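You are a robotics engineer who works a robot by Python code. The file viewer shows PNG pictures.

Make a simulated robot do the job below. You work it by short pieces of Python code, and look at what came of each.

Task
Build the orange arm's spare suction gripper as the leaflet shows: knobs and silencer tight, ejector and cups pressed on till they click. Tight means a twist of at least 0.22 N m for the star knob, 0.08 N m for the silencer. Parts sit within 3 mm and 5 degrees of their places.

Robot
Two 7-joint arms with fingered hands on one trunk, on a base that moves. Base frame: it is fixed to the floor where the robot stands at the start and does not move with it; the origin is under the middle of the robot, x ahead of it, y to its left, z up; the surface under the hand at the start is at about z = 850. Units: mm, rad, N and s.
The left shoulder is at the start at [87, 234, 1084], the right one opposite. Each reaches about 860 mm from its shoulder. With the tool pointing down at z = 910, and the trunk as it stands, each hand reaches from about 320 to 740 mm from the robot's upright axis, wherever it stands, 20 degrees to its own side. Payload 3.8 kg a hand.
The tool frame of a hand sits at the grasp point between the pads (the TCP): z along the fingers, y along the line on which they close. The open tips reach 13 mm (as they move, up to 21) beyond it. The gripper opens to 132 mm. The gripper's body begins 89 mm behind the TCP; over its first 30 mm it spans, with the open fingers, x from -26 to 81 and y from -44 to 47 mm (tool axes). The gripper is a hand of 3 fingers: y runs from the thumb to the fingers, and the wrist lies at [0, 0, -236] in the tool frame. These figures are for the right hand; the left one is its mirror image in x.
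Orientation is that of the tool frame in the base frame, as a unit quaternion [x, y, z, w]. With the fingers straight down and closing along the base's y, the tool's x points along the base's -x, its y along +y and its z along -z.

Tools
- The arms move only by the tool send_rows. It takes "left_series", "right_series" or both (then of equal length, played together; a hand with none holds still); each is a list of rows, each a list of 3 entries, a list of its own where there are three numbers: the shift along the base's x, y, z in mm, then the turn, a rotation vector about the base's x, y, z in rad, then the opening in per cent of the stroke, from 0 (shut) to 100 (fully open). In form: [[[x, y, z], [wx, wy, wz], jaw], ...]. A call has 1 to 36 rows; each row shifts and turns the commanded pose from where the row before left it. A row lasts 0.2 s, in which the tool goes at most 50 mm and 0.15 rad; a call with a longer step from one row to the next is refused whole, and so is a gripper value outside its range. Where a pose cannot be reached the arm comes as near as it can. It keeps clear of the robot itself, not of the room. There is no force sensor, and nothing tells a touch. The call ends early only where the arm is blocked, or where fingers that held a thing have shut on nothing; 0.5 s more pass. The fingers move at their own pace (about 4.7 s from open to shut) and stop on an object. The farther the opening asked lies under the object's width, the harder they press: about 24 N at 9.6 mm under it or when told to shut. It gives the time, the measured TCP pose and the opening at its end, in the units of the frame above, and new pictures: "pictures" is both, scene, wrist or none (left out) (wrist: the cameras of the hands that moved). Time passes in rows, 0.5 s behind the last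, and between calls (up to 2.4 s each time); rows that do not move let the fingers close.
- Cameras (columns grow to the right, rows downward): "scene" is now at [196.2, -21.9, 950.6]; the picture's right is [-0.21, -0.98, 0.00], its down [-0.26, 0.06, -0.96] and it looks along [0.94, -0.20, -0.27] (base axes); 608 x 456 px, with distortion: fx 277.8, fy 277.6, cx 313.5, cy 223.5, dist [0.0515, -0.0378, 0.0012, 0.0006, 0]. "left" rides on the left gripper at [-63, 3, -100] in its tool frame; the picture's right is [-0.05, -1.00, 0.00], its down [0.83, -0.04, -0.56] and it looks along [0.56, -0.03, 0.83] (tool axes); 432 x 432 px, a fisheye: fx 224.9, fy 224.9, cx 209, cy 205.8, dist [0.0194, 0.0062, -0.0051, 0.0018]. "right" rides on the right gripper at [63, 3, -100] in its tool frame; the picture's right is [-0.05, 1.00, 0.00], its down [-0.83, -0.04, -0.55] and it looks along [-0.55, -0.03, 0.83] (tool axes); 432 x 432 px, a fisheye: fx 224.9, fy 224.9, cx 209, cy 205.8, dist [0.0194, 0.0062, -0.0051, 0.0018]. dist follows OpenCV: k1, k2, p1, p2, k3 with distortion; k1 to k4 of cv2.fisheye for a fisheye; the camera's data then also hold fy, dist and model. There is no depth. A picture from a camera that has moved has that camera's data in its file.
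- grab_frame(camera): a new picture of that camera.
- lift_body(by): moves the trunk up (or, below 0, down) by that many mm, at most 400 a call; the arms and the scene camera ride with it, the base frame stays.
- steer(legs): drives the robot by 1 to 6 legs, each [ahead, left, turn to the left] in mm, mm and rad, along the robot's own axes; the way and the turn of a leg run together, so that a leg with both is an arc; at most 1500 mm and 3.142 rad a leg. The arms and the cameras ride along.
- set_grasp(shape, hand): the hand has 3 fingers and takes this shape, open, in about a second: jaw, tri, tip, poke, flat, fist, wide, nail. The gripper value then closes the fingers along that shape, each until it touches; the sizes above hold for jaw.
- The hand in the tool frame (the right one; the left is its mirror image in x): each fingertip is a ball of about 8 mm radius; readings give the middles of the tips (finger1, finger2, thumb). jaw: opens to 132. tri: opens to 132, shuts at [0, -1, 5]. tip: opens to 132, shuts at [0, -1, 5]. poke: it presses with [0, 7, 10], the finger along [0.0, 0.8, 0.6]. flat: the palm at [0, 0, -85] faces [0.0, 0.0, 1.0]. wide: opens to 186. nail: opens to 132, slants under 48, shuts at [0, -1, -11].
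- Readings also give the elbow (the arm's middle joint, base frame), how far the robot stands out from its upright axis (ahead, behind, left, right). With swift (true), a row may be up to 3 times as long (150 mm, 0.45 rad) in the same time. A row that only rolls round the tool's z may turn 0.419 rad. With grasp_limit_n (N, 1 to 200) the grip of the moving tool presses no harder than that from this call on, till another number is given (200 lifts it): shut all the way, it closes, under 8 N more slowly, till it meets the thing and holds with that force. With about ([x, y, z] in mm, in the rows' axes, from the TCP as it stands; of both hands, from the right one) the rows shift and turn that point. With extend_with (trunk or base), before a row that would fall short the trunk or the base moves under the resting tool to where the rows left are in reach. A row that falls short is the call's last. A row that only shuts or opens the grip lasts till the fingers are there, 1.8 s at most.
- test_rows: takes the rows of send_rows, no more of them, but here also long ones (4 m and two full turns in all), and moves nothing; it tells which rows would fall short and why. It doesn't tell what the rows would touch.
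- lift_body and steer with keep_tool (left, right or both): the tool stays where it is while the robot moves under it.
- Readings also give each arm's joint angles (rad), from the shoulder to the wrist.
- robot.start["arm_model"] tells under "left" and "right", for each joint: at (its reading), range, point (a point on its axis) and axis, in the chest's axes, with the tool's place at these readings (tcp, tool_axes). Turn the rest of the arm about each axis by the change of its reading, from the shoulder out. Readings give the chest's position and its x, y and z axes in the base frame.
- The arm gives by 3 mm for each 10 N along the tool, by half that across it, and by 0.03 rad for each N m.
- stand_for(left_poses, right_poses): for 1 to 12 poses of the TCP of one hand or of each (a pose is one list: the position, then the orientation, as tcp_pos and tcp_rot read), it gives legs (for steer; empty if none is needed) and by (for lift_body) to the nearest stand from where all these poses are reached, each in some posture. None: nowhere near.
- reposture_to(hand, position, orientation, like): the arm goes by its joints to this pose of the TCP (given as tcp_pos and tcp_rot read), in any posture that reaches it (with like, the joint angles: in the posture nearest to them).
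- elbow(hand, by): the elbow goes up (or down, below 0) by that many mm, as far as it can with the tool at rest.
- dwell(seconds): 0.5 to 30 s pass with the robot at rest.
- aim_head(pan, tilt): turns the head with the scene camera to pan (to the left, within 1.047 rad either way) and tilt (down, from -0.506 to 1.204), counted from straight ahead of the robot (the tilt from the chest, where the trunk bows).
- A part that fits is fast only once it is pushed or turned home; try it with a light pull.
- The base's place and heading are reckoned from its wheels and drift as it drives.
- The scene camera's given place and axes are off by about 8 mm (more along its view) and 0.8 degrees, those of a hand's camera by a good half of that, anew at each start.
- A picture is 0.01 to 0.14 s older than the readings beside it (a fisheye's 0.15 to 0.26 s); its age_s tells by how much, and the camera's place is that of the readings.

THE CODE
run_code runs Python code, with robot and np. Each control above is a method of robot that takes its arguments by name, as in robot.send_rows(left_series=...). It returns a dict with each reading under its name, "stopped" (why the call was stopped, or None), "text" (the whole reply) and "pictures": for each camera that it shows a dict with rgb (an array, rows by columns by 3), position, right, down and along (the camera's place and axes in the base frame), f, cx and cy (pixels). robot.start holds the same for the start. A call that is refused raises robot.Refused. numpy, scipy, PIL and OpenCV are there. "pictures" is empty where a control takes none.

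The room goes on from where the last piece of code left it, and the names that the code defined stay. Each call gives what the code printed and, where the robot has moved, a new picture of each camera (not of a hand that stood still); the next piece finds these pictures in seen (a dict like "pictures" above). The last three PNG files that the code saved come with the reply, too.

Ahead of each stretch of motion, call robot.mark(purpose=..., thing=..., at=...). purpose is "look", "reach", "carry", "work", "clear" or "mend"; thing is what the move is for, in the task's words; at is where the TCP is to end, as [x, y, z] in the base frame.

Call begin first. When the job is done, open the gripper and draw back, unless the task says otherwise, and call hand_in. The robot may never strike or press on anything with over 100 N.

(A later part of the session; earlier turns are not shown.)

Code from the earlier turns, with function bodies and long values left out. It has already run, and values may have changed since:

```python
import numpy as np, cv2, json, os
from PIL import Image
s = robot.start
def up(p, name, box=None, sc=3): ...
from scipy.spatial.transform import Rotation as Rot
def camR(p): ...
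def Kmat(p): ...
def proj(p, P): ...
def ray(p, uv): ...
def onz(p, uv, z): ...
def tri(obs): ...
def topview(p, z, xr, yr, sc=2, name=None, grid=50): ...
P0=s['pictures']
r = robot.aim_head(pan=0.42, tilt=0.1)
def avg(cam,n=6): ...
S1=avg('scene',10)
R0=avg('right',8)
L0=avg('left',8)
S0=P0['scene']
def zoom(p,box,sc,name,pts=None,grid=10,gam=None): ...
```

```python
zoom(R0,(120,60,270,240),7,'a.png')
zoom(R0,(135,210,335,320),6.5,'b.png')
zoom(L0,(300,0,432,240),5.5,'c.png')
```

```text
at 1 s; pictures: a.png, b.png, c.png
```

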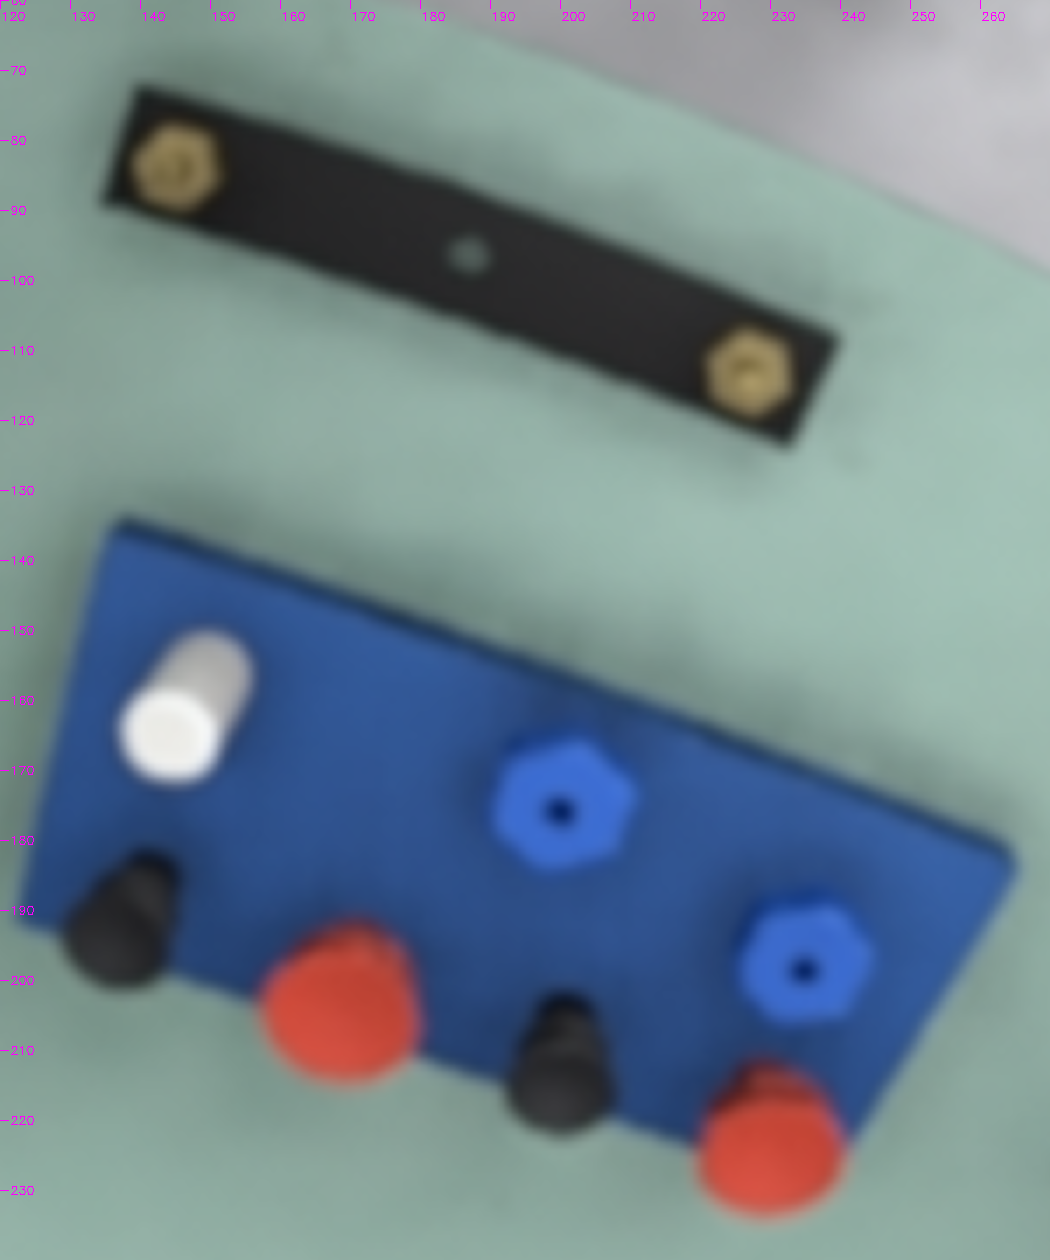

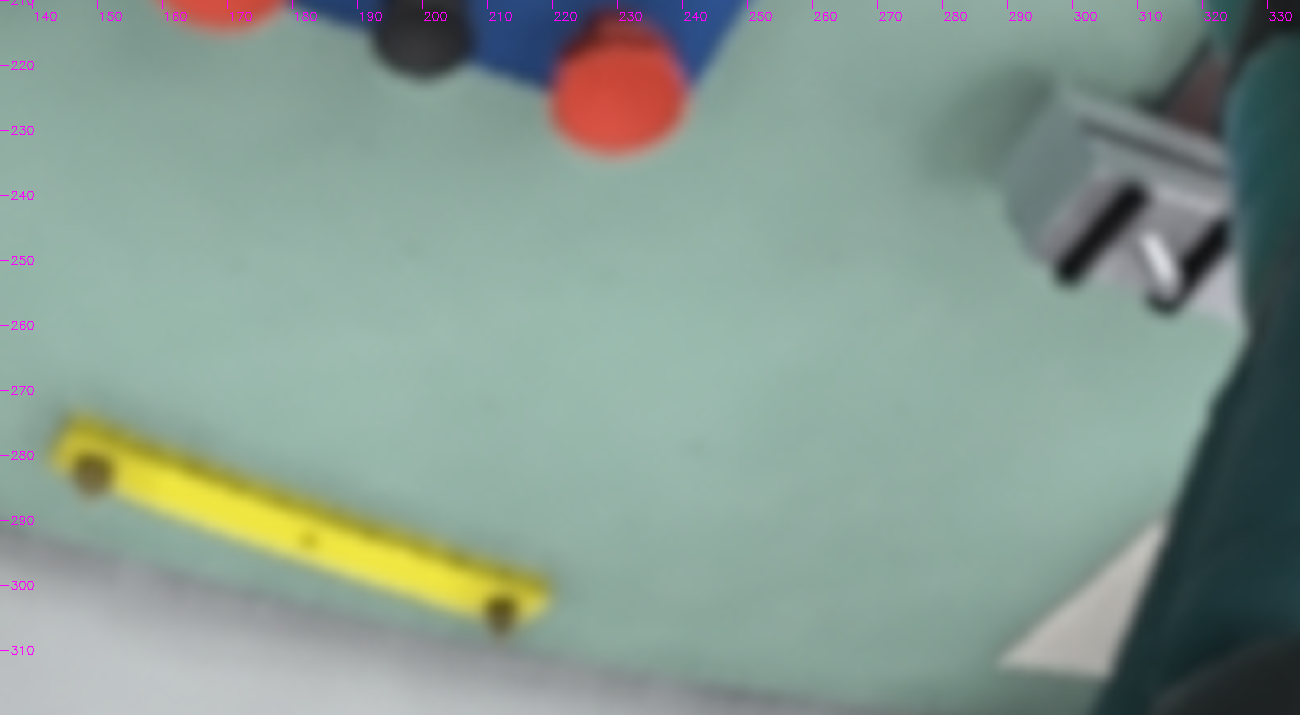

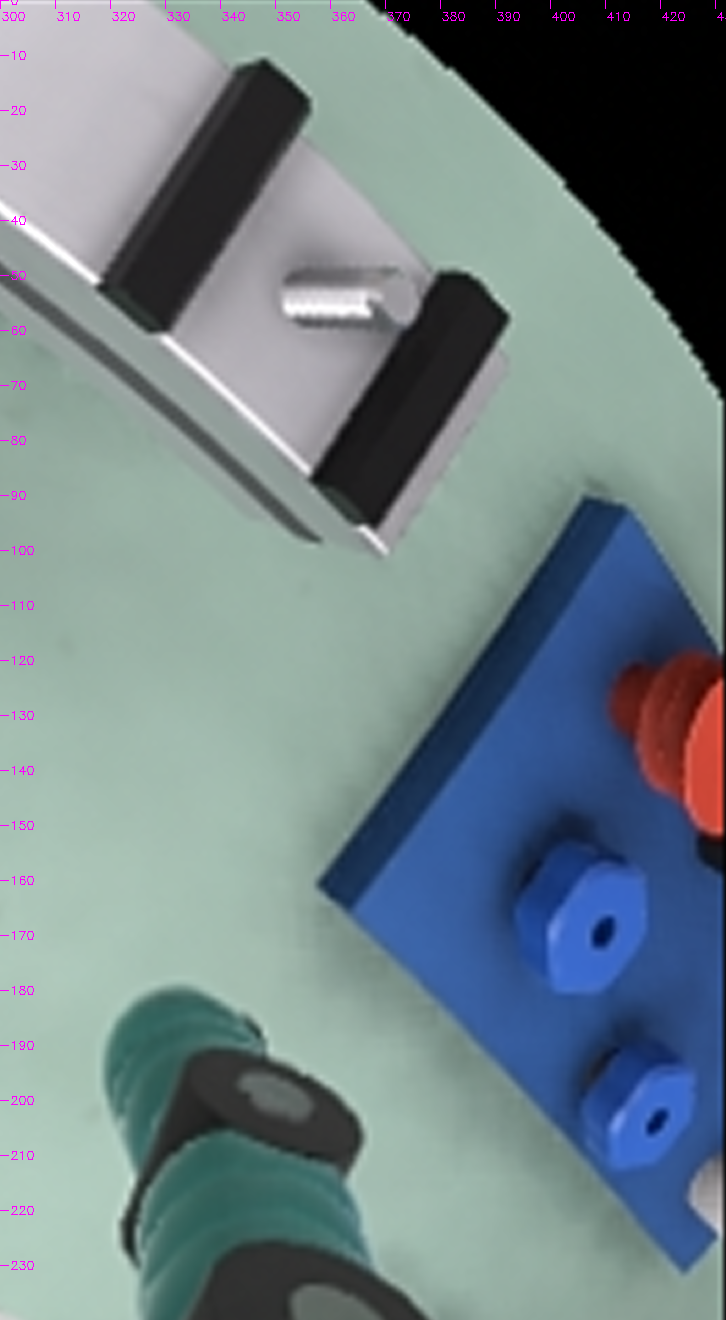

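```python
zoom(S0,(300,170,480,270),7.5,'a.png')
zoom(S0,(420,185,608,355),7,'b.png',gam=0.7)
zoom(S0,(35,135,265,245),6,'c.png')
```

```text
at 1 s; pictures: a.png, b.png, c.png
```

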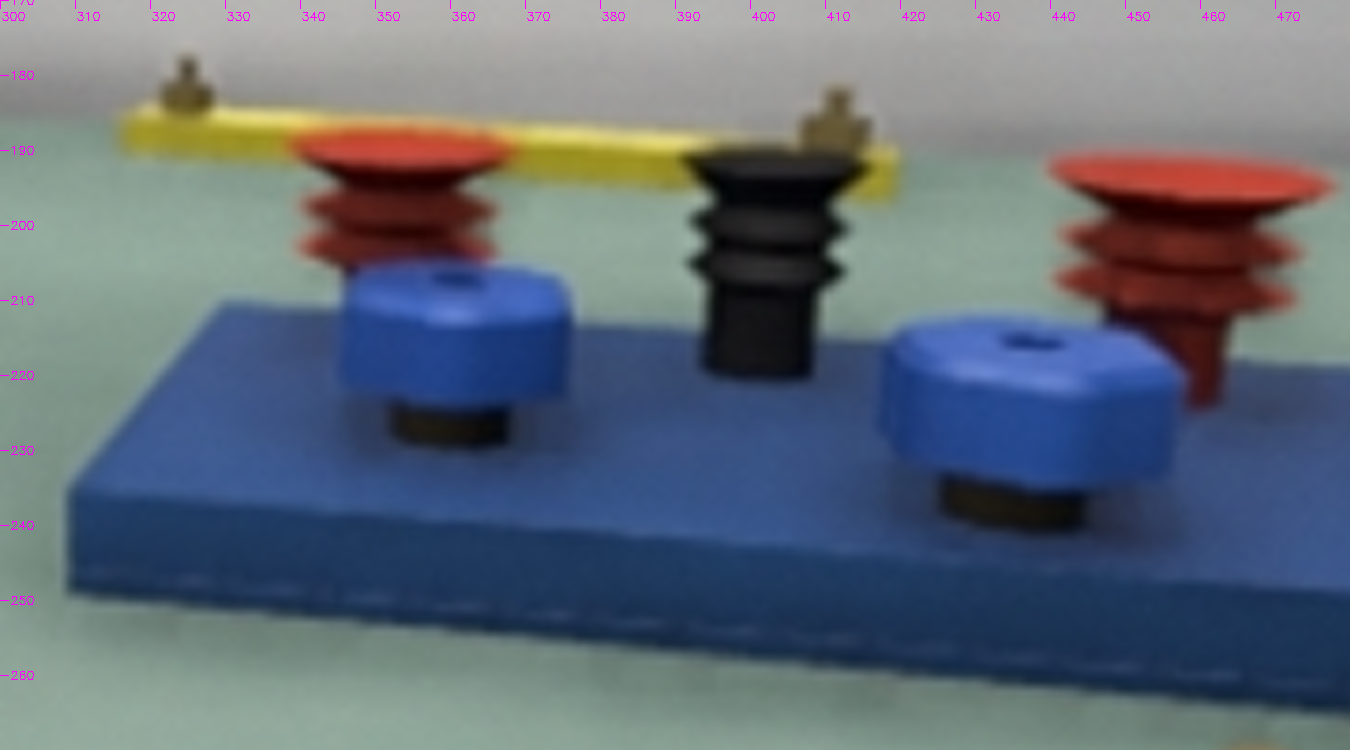

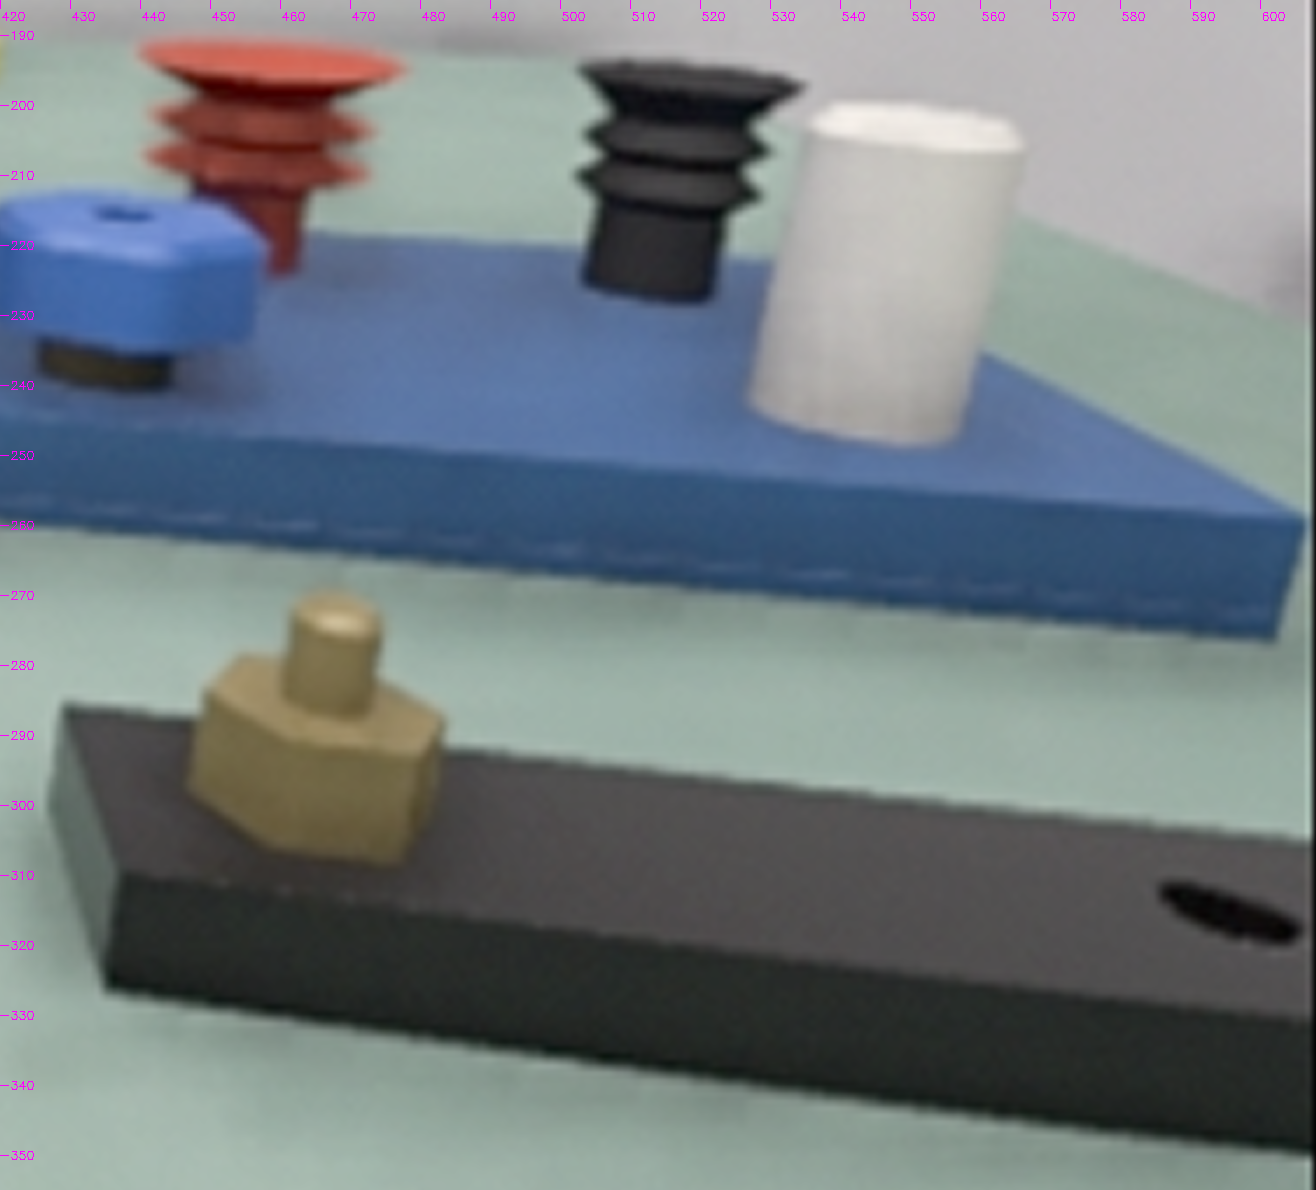

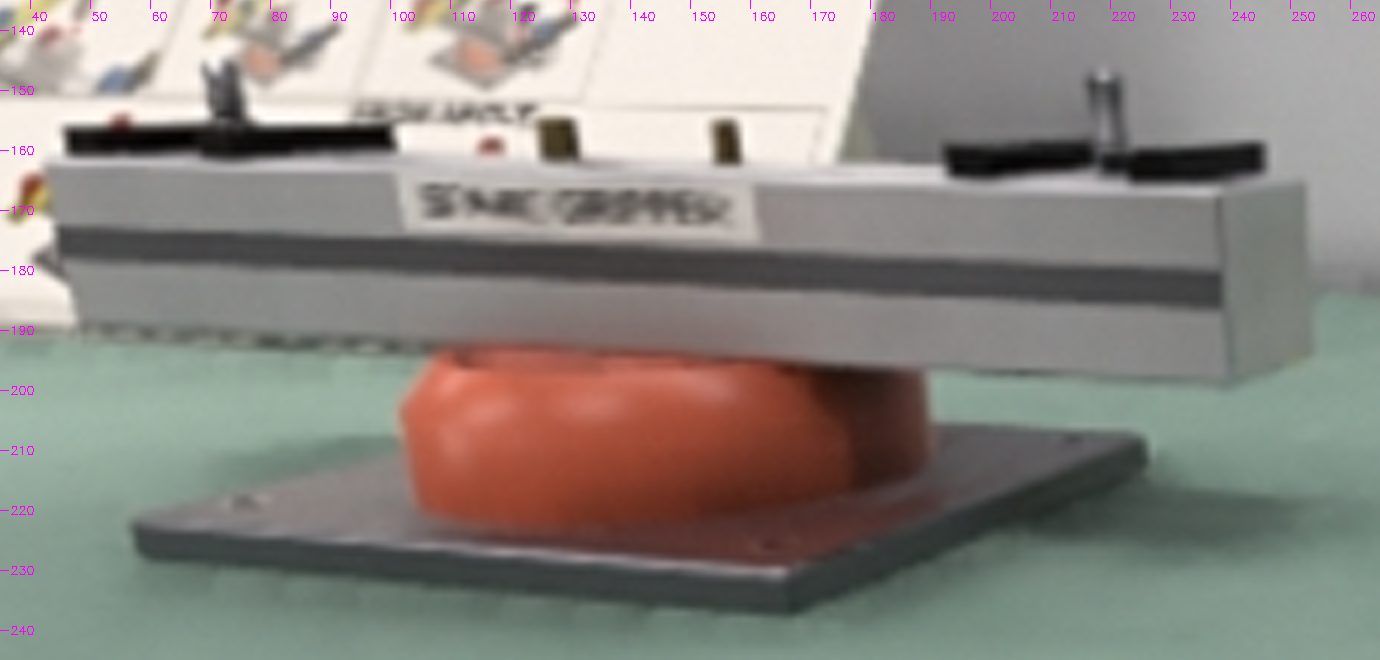

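```python
from scipy.optimize import least_squares
V={}   # name -> (kind, pic, epoch)
OBS={} # (view, point) -> (uv, sigma)
def addview(n,kind,p,ep): V[n]=(kind,p,ep)
def ob(view,org,sc,d,sig=0.5):
    for k,xy in d.items():
        sg = xy[2] if len(xy)>2 else sig
        OBS[(view,k)]=(np.array([org[0]+xy[0]/sc,org[1]+xy[1]/sc]),sg)
addview('R0','right',R0,0); addview('L0','left',L0,0); addview('S0','scene',S0,0); addview('S1','scene',S1,0)
ob('R0',(120,60),7,dict(bb_hole=(468,255),bb_nipL=(750,376,1),bb_NLt=(842,335),bb_FLt=(792,451),bb_NRt=(137,84),bb_FRt=(98,205),
   tr_NRt=(108,535,.8),tr_NRb=(122,513,.8),tr_FRt=(15,925),tr_NLt=(1020,868,.8),tr_NLb=(1008,842,.8),knA=(804,970),knB=(560,811),sil=(168,737),
   red1=(770,1157),blk1=(560,1093),red2=(342,1018),blk2=(116,943)))
ob('R0',(135,210),6.5,dict(yb_nipR=(90,490,1),yb_nipL=(502,629,1),yb_NLb=(550,578,1),yb_NRb=(72,410,1),bm_NRb=(1060,80,1),studR=(1170,290,1.2)))
ob('L0',(300,0),5.5,dict(studR=(396,296),bm_NRt=(386,555),bm_FRt=(509,360,.8),tr_NLb=(316,884),tr_NLt=(352,911),tr_FLb=(586,494),tr_FLt=(627,507),tr_NRt=(685,1274),knA=(603,932),knB=(656,1121)))
ob('L0',(-1/3,-1/3),3,dict(scNL=(373,37),scNR=(745,207),pl_NLt=(328,63),pl_NRt=(757,259)))
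ob('S0',(300,170),7.5,dict(yb_nipL=(188,57),yb_nipR=(839,88),yb_NLb=(120,152),yb_NRb=(895,199),red1=(403,149),blk1=(778,161),red2=(1191,177),knA=(458,279),knB=(1032,342),tr_NLt=(69,487),tr_NLb=(68,592),tr_FLt=(224,303)))
ob('S0',(420,185),7,dict(blk2=(692,76),sil=(915,122),tr_NRt=(1303,520),tr_NRb=(1277,642),bb_nipL=(337,606),bb_FLt=(64,704),bb_NLt=(120,872),bb_NLb=(105,990),bb_hole=(1229,912)))
ob('S0',(35,135),6,dict(studR=(1105,72),studL=(222,62),pinL=(556,119),pinR=(724,120),bm_NRt=(1221,192),bm_NRb=(1228,385),bm_FRt=(1306,183),bm_NLt=(47,165),pl_NLt=(132,523),pl_NRt=(788,570),pl_NRb=(790,614),pl_FRt=(1145,436),scNL=(243,501),scNR=(771,543)))
ob('S1',(305,195),6,dict(studR=(975,115),studL=(168,73),pinL=(414,128),pinR=(561,137),bm_NRt=(1131,252),bm_NRb=(1122,461),bm_FRt=(1205,236),bm_NLt=(50,140),pl_NLt=(88,425),pl_NRt=(620,578),pl_NRb=(620,617),pl_FRt=(905,470),scNR=(596,540)))
SAMEZ=[['tr_NRb','tr_NLb','tr_FLb','bb_NLb','pl_NRb','yb_NLb','yb_NRb'],['tr_NRt','tr_NLt','tr_FLt','tr_FRt'],['bb_hole','bb_NLt','bb_FLt','bb_NRt','bb_FRt'],
       ['knA','knB'],['red1','red2'],['blk1','blk2'],['studR','studL'],['pinL','pinR'],['bm_NRt','bm_FRt','bm_NLt','bm_FLt'],['pl_NLt','pl_NRt','pl_FRt','pl_FLt'],['scNL','scNR','scFL','scFR'],['yb_nipL','yb_nipR','bb_nipL','bb_nipR']]
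SAMEXY=[('tr_NRb','tr_NRt'),('tr_NLb','tr_NLt'),('tr_FLb','tr_FLt'),('bb_NLb','bb_NLt'),('pl_NRb','pl_NRt'),('bm_NRb','bm_NRt')]
EXTRA=[]
CAL={k:np.zeros(7) for k in ('scene','left','right')}; EP={0:np.zeros(3)}; PT={}; VN={}
def corr(p,kind,ep=None,cal=None,e=None,vn=None):
    c=CAL[kind] if cal is None else cal
    if vn is not None: c=c+np.r_[vn,0]
    R=camR(p); q=dict(p)
    pos=np.asarray(p['position'],float)+c[:3]@R
    R2=Rot.from_rotvec(c[3:6]).as_matrix().T@R
    if e is None and ep is not None: e=EP[ep]
    if e is not None:
        Rz=Rot.from_rotvec([0,0,e[2]]).as_matrix(); c0=np.array([500.,0,0])
        pos=Rz@(pos-c0)+c0+[e[0],e[1],0]; R2=R2@Rz.T
    q.update(position=pos,right=R2[0],down=R2[1],along=R2[2],f=p['f']*(1+c[6]),fy=p['fy']*(1+c[6])); return q
CUR=0
def BA(verbose=True,thr=2.5):
    names=sorted({k for _,k in OBS}); vs=sorted({v for v,_ in OBS}); eps=[e for e in sorted({V[v][2] for v in vs}) if e!=CUR]
    EP[CUR]=np.zeros(3)
    for n in names:
        if n not in PT:
            o=[(corr(V[v][1],V[v][0],V[v][2]),OBS[(v,n)][0]) for v in vs if (v,n) in OBS]
            PT[n]=tri(o)[0] if len(o)>1 else onz(o[0][0],o[0][1],865)
    kinds=['scene','left','right']
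    x0=np.concatenate([CAL[k] for k in kinds]+[EP[e] for e in eps]+[VN.get(v,np.zeros(6)) for v in vs]+[PT[n] for n in names])
    ix={n:i for i,n in enumerate(names)}
    byv={v:([ix[n] for (w,n) in OBS if w==v],np.array([OBS[k][0] for k in OBS if k[0]==v]),np.array([OBS[k][1] for k in OBS if k[0]==v])) for v in vs}
    o1=21; o2=o1+3*len(eps); o3=o2+6*len(vs)
    def un(x):
        return ({k:x[7*i:7*i+7] for i,k in enumerate(kinds)},{**{e:x[o1+3*i:o1+3*i+3] for i,e in enumerate(eps)},CUR:np.zeros(3)},{v:x[o2+6*i:o2+6*i+6] for i,v in enumerate(vs)},x[o3:].reshape(-1,3))
    def f(x):
        cal,ep,vn,P=un(x); r=[]
        for v in vs:
            k,p,e=V[v]; i,uv,sg=byv[v]
            r.append(((proj(corr(p,k,cal=cal[k],e=ep[e],vn=vn[v]),P[i])-uv)/sg[:,None]).ravel())
        for v in vs: r.append(vn[v]/np.array([.3,.3,.3,.0015,.0015,.0015]))
        r.append(cal['scene']/np.array([5,5,8,.009,.009,.009,.003]))
        for k in ('left','right'): r.append(cal[k]/np.array([3,3,4.5,.005,.005,.005,.003]))
        for e in eps: r.append(ep[e]/np.array([30,30,.05]))
        for g in SAMEZ:
            z=np.array([P[ix[n],2] for n in g if n in ix])
            if len(z)>1: r.append((z-z.mean())/0.15)
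        for a,b in SAMEXY:
            if a in ix and b in ix: r.append((P[ix[a],:2]-P[ix[b],:2])/0.15)
        D={n:P[i] for n,i in ix.items()}
        for fn in EXTRA: r.append(np.atleast_1d(fn(D,cal)))
        return np.concatenate(r)
    sol=least_squares(f,x0,loss='soft_l1',f_scale=2.0,x_scale='jac',max_nfev=40)
    cal,ep,vn,P=un(sol.x); CAL.update(cal); EP.update(ep); VN.update(vn)
    for n in names: PT[n]=P[ix[n]]
    sd=np.sqrt(np.abs(np.diag(np.linalg.inv(sol.jac.T@sol.jac+1e-9*np.eye(len(x0))))))
    global SD; SD={n:sd[o3:].reshape(-1,3)[ix[n]] for n in names}
    for i,k in enumerate(kinds): print(k,CAL[k][:3].round(1),(CAL[k][3:]*1e3).round(1),'sd',sd[7*i:7*i+3].round(1),(sd[7*i+3:7*i+7]*1e3).round(1))
    print('ep',EP,'cost',round(sol.cost,1),'n',len(OBS))
    for v in vs:
        i,uv,sg=byv[v]; e=proj(cam(v),P[i])-uv
        bad=[(names[j],e[m].round(1).tolist()) for m,j in enumerate(i) if np.abs(e[m]).max()>thr*sg[m]]
        if bad or verbose: print(v,'rms',np.sqrt((e**2).mean()).round(2),bad)
    if verbose:
        for n in names: print(n,PT[n].round(1),SD[n].round(1))
def cam(v): return corr(V[v][1],V[v][0],V[v][2],vn=VN.get(v))
def show(*ns):
    for n in ns: print(n,PT[n].round(1),SD[n].round(1))
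BA()
```

```text
scene [-0.9 -1.3  4.8] [ 3.4 -1.6 -7.8  4.4] sd [1.8 3.2 2. ] [2.  3.9 1.8 3.6]
left [4.9 6.2 8.1] [-1.1 -1.1  1.6  1.5] sd [2.5 3.8 3.5] [4.  3.6 3.5 2.9]
right [-2.1  0.8 -3.6] [-4.2 -4.4  1.8 -0.9] sd [2.4 2.5 2.9] [4.7 4.8 3.6 3. ]
ep {0: array([0., 0., 0.])} cost 38.2 n 86
L0 rms 0.59 [('pl_NRt', [0.4, -3.0])]
R0 rms 0.33 []
S0 rms 0.27 []
S1 rms 0.25 []
bb_FLt [ 353.9 -135.7  860.3] [2.5 2.2 3.8]
bb_FRt [ 281.4 -290.8  860.3] [2.4 3.4 3.8]
bb_NLb [ 327.9 -123.6  848.9] [2.3 2.1 3.8]
bb_NLt [ 327.9 -123.6  860.2] [2.3 2.1 3.8]
bb_NRt [ 254.7 -277.8  860.3] [2.3 3.2 3.8]
bb_hole [ 304.1 -206.9  860.3] [2.2 2.7 3.8]
bb_nipL [ 332.5 -144.7  879.7] [2.6 2.5 3.7]
blk1 [ 507.6 -199.7  899.6] [3.9 2.8 3.6]
blk2 [ 455.7 -307.8  899.6] [3.4 3.7 3.6]
bm_FRt [579.8 -23.1 927. ] [4.3 2.2 3.4]
bm_NLt [676.7 264.2 927. ] [9.5 6.2 3.4]
bm_NRb [545.1  -6.6 889.2] [4.  2.1 3.6]
bm_NRt [545.1  -6.6 927.1] [4.  2.1 3.4]
knA [ 481.1 -135.6  887.8] [3.5 2.4 3.6]
knB [ 432.7 -194.1  887.7] [3.1 2.7 3.6]
pinL [639.6 141.1 938. ] [8.1 3.7 3.4]
pinR [621.6 101.3 938. ] [7.4 3.1 3.4]
pl_FRt [653.4  21.5 857. ] [5.9 2.5 3.8]
pl_NLt [601.6 218.  856.9] [4.7 3.5 3.8]
pl_NRb [537.8  76.7 848.8] [4.1 2.4 3.8]
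pl_NRt [537.8  76.7 857. ] [4.1 2.4 3.8]
red1 [ 532.1 -145.3  899.5] [4.1 2.5 3.6]
red2 [ 481.1 -253.4  899.5] [3.6 3.2 3.6]
scNL [608.  201.1 859.4] [4.7 3.3 3.8]
scNR [551.5  82.7 859.4] [4.1 2.4 3.8]
sil [ 399.9 -280.9  903.8] [2.9 3.3 3.6]
studL [688.6 229.8 949.2] [10.8  6.   3.4]
studR [577.   16.5 949.2] [4.3 2.2 3.4]
tr_FLb [ 574.9 -126.8  848.9] [4.3 2.5 3.8]
tr_FLt [ 574.9 -126.8  864.1] [4.3 2.5 3.8]
tr_FRt [ 468.4 -351.8  864.1] [3.7 4.3 3.8]
tr_NLb [467.  -75.5 848.8] [3.3 2.1 3.8]
tr_NLt [467.  -75.5 864.2] [3.3 2.1 3.8]
tr_NRb [ 359.9 -300.5  848.8] [2.6 3.5 3.8]
tr_NRt [ 360.  -300.5  864.1] [2.6 3.5 3.8]
yb_NLb [ 864.4 -171.5  848.9] [9.5 3.8 3.8]
yb_NRb [ 734.6 -368.7  848.9] [7.7 5.5 3.8]
yb_nipL [ 859.6 -192.7  879.7] [10.   4.   3.7]
yb_nipR [ 748.7 -356.5  879.7] [8.2 5.5 3.7]
at 1 s; pictures: none, as the robot has not moved
```

```python
del OBS[('L0','pl_NRt')]
BA(False)
D0=np.array([[-1,0,0],[0,1,0],[0,0,-1.]])
def ori(deg): return Rot.from_euler('z',deg,degrees=True)*Rot.from_matrix(D0)
def pose(p,deg): return [float(v) for v in p]+[float(v) for v in ori(deg).as_quat()]
sets={
 'black':dict(right_poses=[pose([304,-207,863],65)]),
 'yellow':dict(right_poses=[pose([804,-275,863],57)]),
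 'yellow+beam':dict(right_poses=[pose([804,-275,863],57),pose([688,230,990],-25),pose([577,16,990],-25)]),
 'tray+beam':dict(right_poses=[pose([400,-281,890],-25),pose([481,-135,890],-25),pose([688,230,990],-25),pose([778,186,1020],-25),pose([598,274,1020],-25),pose([515,48,1020],-25)]),
 'tray+beam+ej':dict(right_poses=[pose([400,-281,890],-25),pose([481,-135,890],-25),pose([688,230,990],-25),pose([778,186,1020],-25),pose([598,274,1020],-25),pose([515,48,1020],-25)],left_poses=[pose([670,430,880],0),pose([630,120,1000],-25)]),
 'all':dict(right_poses=[pose([804,-275,863],57),pose([400,-281,890],-25),pose([481,-135,890],-25),pose([688,230,990],-25),pose([778,186,1020],-25),pose([598,274,1020],-25),pose([515,48,1020],-25)],left_poses=[pose([670,430,880],0),pose([630,120,1000],-25)]),
}
for k,v in sets.items():
    try:
        r=robot.stand_for(**v); print(k, r['text'])
    except Exception as e: print(k,'ERR',e)
```

```text
scene [-2.4  0.1 10.6] [ 1.7 -4.3 -7.7  0.8] sd [1.7 2.7 1.6] [2.  3.6 1.8 2.8]
left [1.7 0.6 6.4] [ 0.9 -0.4 -0.6  0.9] sd [2.1 2.7 3.5] [4.  3.5 3.4 2.8]
right [-1.9  3.1  1.4] [-6.7 -0.9  0.6  0. ] sd [2.3 2.7 2.7] [5.2 4.3 3.5 2.9]
ep {0: array([0., 0., 0.])} cost 15.8 n 85
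black legs: []
by: 0.0
yellow legs: [[225.0, 75.0, 0.0]]
by: 0.0
yellow+beam legs: [[225.0, 75.0, 0.0], [0.0, 0.0, 0.262]]
by: 0.0
tray+beam legs: [[225.0, 300.0, 0.0]]
by: 0.0
tray+beam+ej legs: [[300.0, 300.0, 0.0], [0.0, 0.0, -0.262]]
by: 100.0
all legs: [[225.0, 225.0, 0.0], [0.0, 0.0, 0.262]]
by: 100.0
at 1 s; pictures: scene
```

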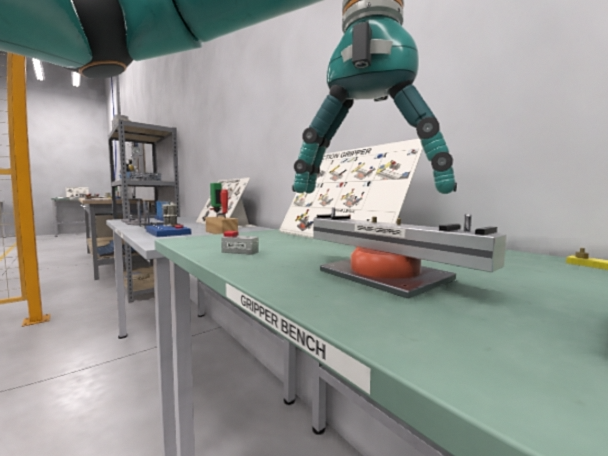

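```python
from scipy.spatial.transform import Slerp
ST=dict(s)
CMD={h:dict(p=np.array(s[h+'_tcp_pos'],float),R=Rot.from_quat(s[h+'_tcp_rot']),j=100.) for h in ('left','right')}
def jw(mm): return float(np.clip(mm/132*100,0,100))
def yaw_of(R):
    y=R.as_matrix()[:,1]; return np.degrees(np.arctan2(-y[0],y[1]))
def path(h,wps,v=35,w=0.12,nmin=1,blend=25,ease=True):
    """wps: list of (pos, Rot or None, jaw or None); rounded polyline, eased"""
    P=[CMD[h]['p']]; Rs=[CMD[h]['R']]; J=[CMD[h]['j']]
    for p,R,j in wps:
        P.append(np.array(p,float)); Rs.append(Rs[-1] if R is None else R); J.append(J[-1] if j is None else j)
    c=[max(np.linalg.norm(P[i+1]-P[i])/v,(Rs[i+1]*Rs[i].inv()).magnitude()/w,1e-3) for i in range(len(P)-1)]
    T=np.r_[0,np.cumsum(c)]; sl=Slerp(T,Rot.concatenate(Rs))
    def lin(t): return np.array([np.interp(t,T,[q[k] for q in P]) for k in range(3)])
    def pos(t):
        for i in range(1,len(P)-1):
            la=np.linalg.norm(P[i]-P[i-1])+1e-6; lb=np.linalg.norm(P[i+1]-P[i])+1e-6
            ta=c[i-1]*min(.5,blend/la); tb=c[i]*min(.5,blend/lb)
            if T[i]-ta<t<T[i]+tb:
                q=(t-T[i]+ta)/(ta+tb); return (1-q)**2*lin(T[i]-ta)+2*q*(1-q)*P[i]+q*q*lin(T[i]+tb)
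        return lin(t)
    n=max(nmin,int(np.ceil(T[-1]))+(1 if ease and T[-1]>1.5 else 0))
    while True:
        wt=np.ones(n)
        if ease and n>=3: wt[0]=wt[-1]=.5
        ts=np.minimum(np.r_[0,np.cumsum(wt)]/wt.sum()*T[-1],T[-1])
        ps=np.array([pos(t) for t in ts]); rs=sl(ts)
        rows=[[ (ps[i+1]-ps[i]).tolist(), (rs[i+1]*rs[i].inv()).as_rotvec().tolist(), float(J[min(len(J)-1,int(np.searchsorted(T,ts[i]+1e-6)))])] for i in range(n)]
        if max(np.linalg.norm(r[0]) for r in rows)<49 and max(np.linalg.norm(r[1]) for r in rows)<.148: return rows
        n+=1
def still(h,n,j=None): return [[[0,0,0],[0,0,0],float(CMD[h]['j'] if j is None else j)] for _ in range(n)]
def report(r,hs=('left','right')):
    global ST
    ST=r
    print('t',r['clock'],'stopped',r['stopped'])
    for h in hs:
        R=Rot.from_quat(r[h+'_tcp_rot'])
        print(h,r[h+'_tcp_pos'],'yaw %.1f'%yaw_of(R),'err',(np.array(r[h+'_tcp_pos'])-CMD[h]['p']).round(1),((R*CMD[h]['R'].inv()).as_rotvec()*1e3).round(0),'w',r[h+'_width'],'\n   tips',r[h+'_fingertips'],'q',r[h+'_joint angles'],'elb',r[h+'_elbow'])
def pad(left,right):
    if left and right:
        n=max(len(left),len(right))
        left=left+[[[0,0,0],[0,0,0],left[-1][2]]]*(n-len(left)); right=right+[[[0,0,0],[0,0,0],right[-1][2]]]*(n-len(right))
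    return {h+'_series':x for h,x in (('left',left),('right',right)) if x}
def send(left=None,right=None,**kw):
    a=pad(left,right); r=robot.send_rows(**a,**kw)
    for k,rows in a.items():
        h=k[:-7]
        for d,w,j in rows:
            CMD[h]['p']=CMD[h]['p']+d; CMD[h]['R']=Rot.from_rotvec(w)*CMD[h]['R']; CMD[h]['j']=j
    report(r,[k[:-7] for k in a])
    if r['stopped']: print(r['text'])
    return r
def test(left=None,right=None):
    r=robot.test_rows(**pad(left,right)); print('TEST',r['text']); return r
def sync(r,hs=('left','right')):
    for h in hs: CMD[h]['p']=np.array(r[h+'_tcp_pos'],float); CMD[h]['R']=Rot.from_quat(r[h+'_tcp_rot'])
VS={}
def snap(name,kind,n=5):
    p=avg(kind,n); addview(name,kind,p,CUR); VS[name]=ST; return p
show('bb_hole','bb_NLt','bb_NRt','bb_FLt','bb_FRt','bb_NLb')
d=PT['bb_NLt']+PT['bb_FLt']-PT['bb_NRt']-PT['bb_FRt']; a=np.degrees(np.arctan2(d[1],d[0])); print(a)
c=PT['bb_hole']
rows=path('right',[([c[0],c[1],925],ori(a),jw(56))],nmin=13)
t=test(right=rows)
```

```text
bb_hole [ 310.  -205.9  857.1] [1.9 2.4 3. ]
bb_NLt [ 332.7 -121.8  857.1] [1.9 2.  3. ]
bb_NRt [ 261.1 -276.9  857.1] [2.1 2.9 3. ]
bb_FLt [ 359.6 -134.5  857.1] [2.1 2.1 3. ]
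bb_FRt [ 287.8 -289.9  857.1] [2.1 3.  3. ]
bb_NLb [ 332.7 -121.8  845.8] [1.9 2.  3. ]
65.20632434861432
TEST right hand would fall short: row 13 (row 13: joint 4, 6 at its end (1 is at the shoulder); short by 5.0 mm and 0.035 rad; another posture of the arm reaches the last pose; with extend_with the robot looks for a place from which the rows are in reach)
right fingertips at the last pose, as now bent (base frame): [[238.0, -186.0, 920.0], [248.0, -165.0, 920.0], [379.0, -238.0, 921.0]]
at 1 s; pictures: scene
```

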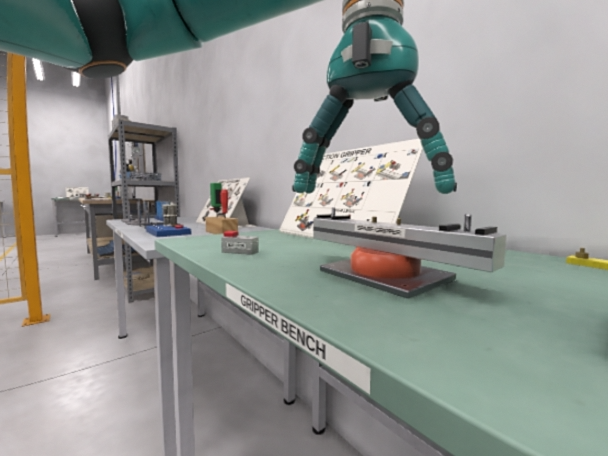

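```python
robot.mark(purpose="reach", thing="cross bars (trunk up to working height)", at=[331,-169,1223])
r=robot.lift_body(by=100); print(r['text']); ST=r; sync(r)
S2=snap('S2','scene',8); R1=snap('R1','right'); L1=snap('L1','left')
print(S2['position'],S2['along'])
zoom(S2,(260,130,440,290),7,'a.png')
```

```text
clock: 3.2
left_tcp_pos: [493.8, 122.0, 1083.9]
left_tcp_rot: [0.0, 1.0, -0.001, -0.003]
left_width: 132.1
left_shape: jaw
left_fingertips: [[-11.7, 74.4, 5.6], [12.1, 74.4, 5.0], [-0.3, -75.0, 3.5]]
left_joint angles: [1.688, 0.834, -1.04, 1.506, -1.463, 1.834, -0.513]
left_elbow: [325.9, 357.2, 1241.1]
right_tcp_pos: [332.6, -169.3, 1220.4]
right_tcp_rot: [0.001, 1.0, 0.001, -0.004]
right_width: 131.9
right_shape: jaw
right_fingertips: [[12.2, 73.8, 5.3], [-11.2, 74.0, 4.8], [0.1, -75.1, 4.3]]
right_joint angles: [1.874, 1.141, -0.838, 1.925, 2.147, -2.007, -0.164]
right_elbow: [264.5, -427.0, 1316.6]
trunk travel left (down, up): [-477.0, 5.0]
robot x, y, heading: [3.3, -0.0, 0.005]
stands out: [581.0, 280.0, 429.0, 496.0]
chest position: [-11.4, 0.1, 1180.6]
chest axes: [[0.989, 0.0, -0.1482], [0.0, 1.0, 0.0], [0.1482, 0.0, 0.989]]
head pan, tilt: [0.422, 0.099]
[ 202.6   41.9 1099.2] [ 0.908  0.407 -0.101]
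at 3 s; pictures: scene, right, left, a.png
```

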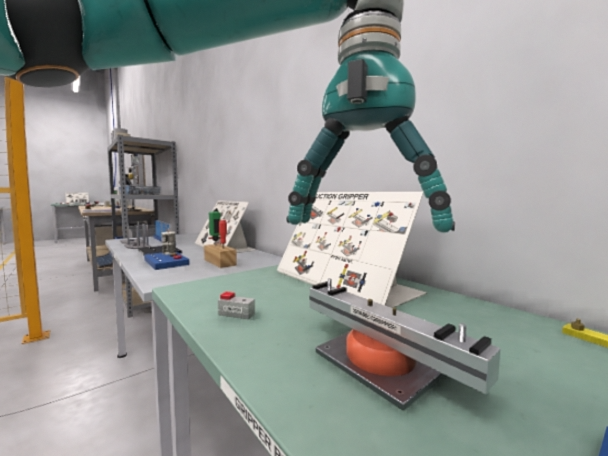

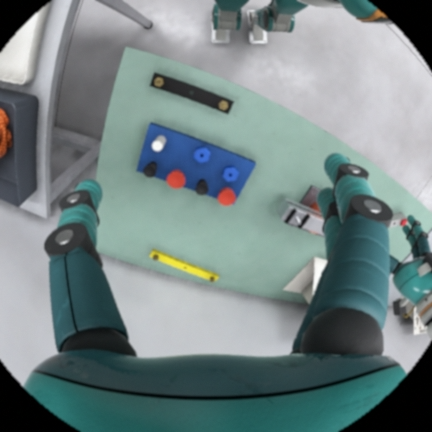

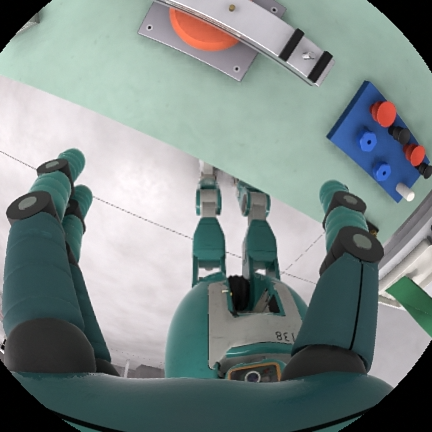

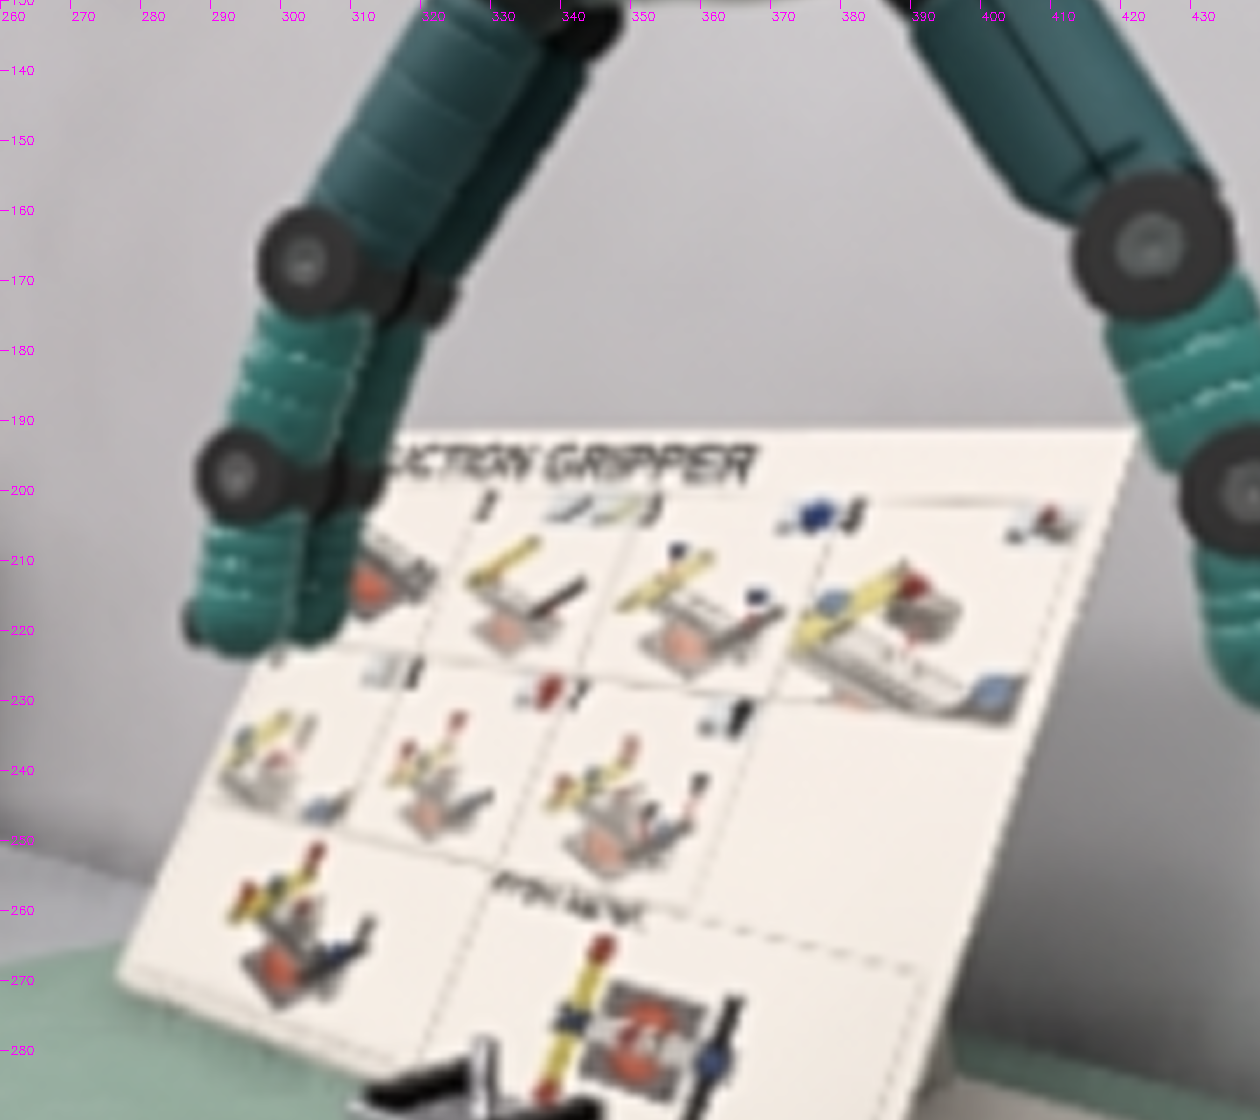

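```python
zoom(S2,(300,270,510,415),6.5,'a.png')
zoom(L1,(270,0,432,210),6,'b.png')
im1=zoom(L1,(130,0,290,90),6,None)
im2=zoom(S2,(205,280,285,325),12,None)
Image.fromarray(np.vstack([im1,im2])).save('c.png')
```

```text
at 3 s; pictures: a.png, b.png, c.png
```

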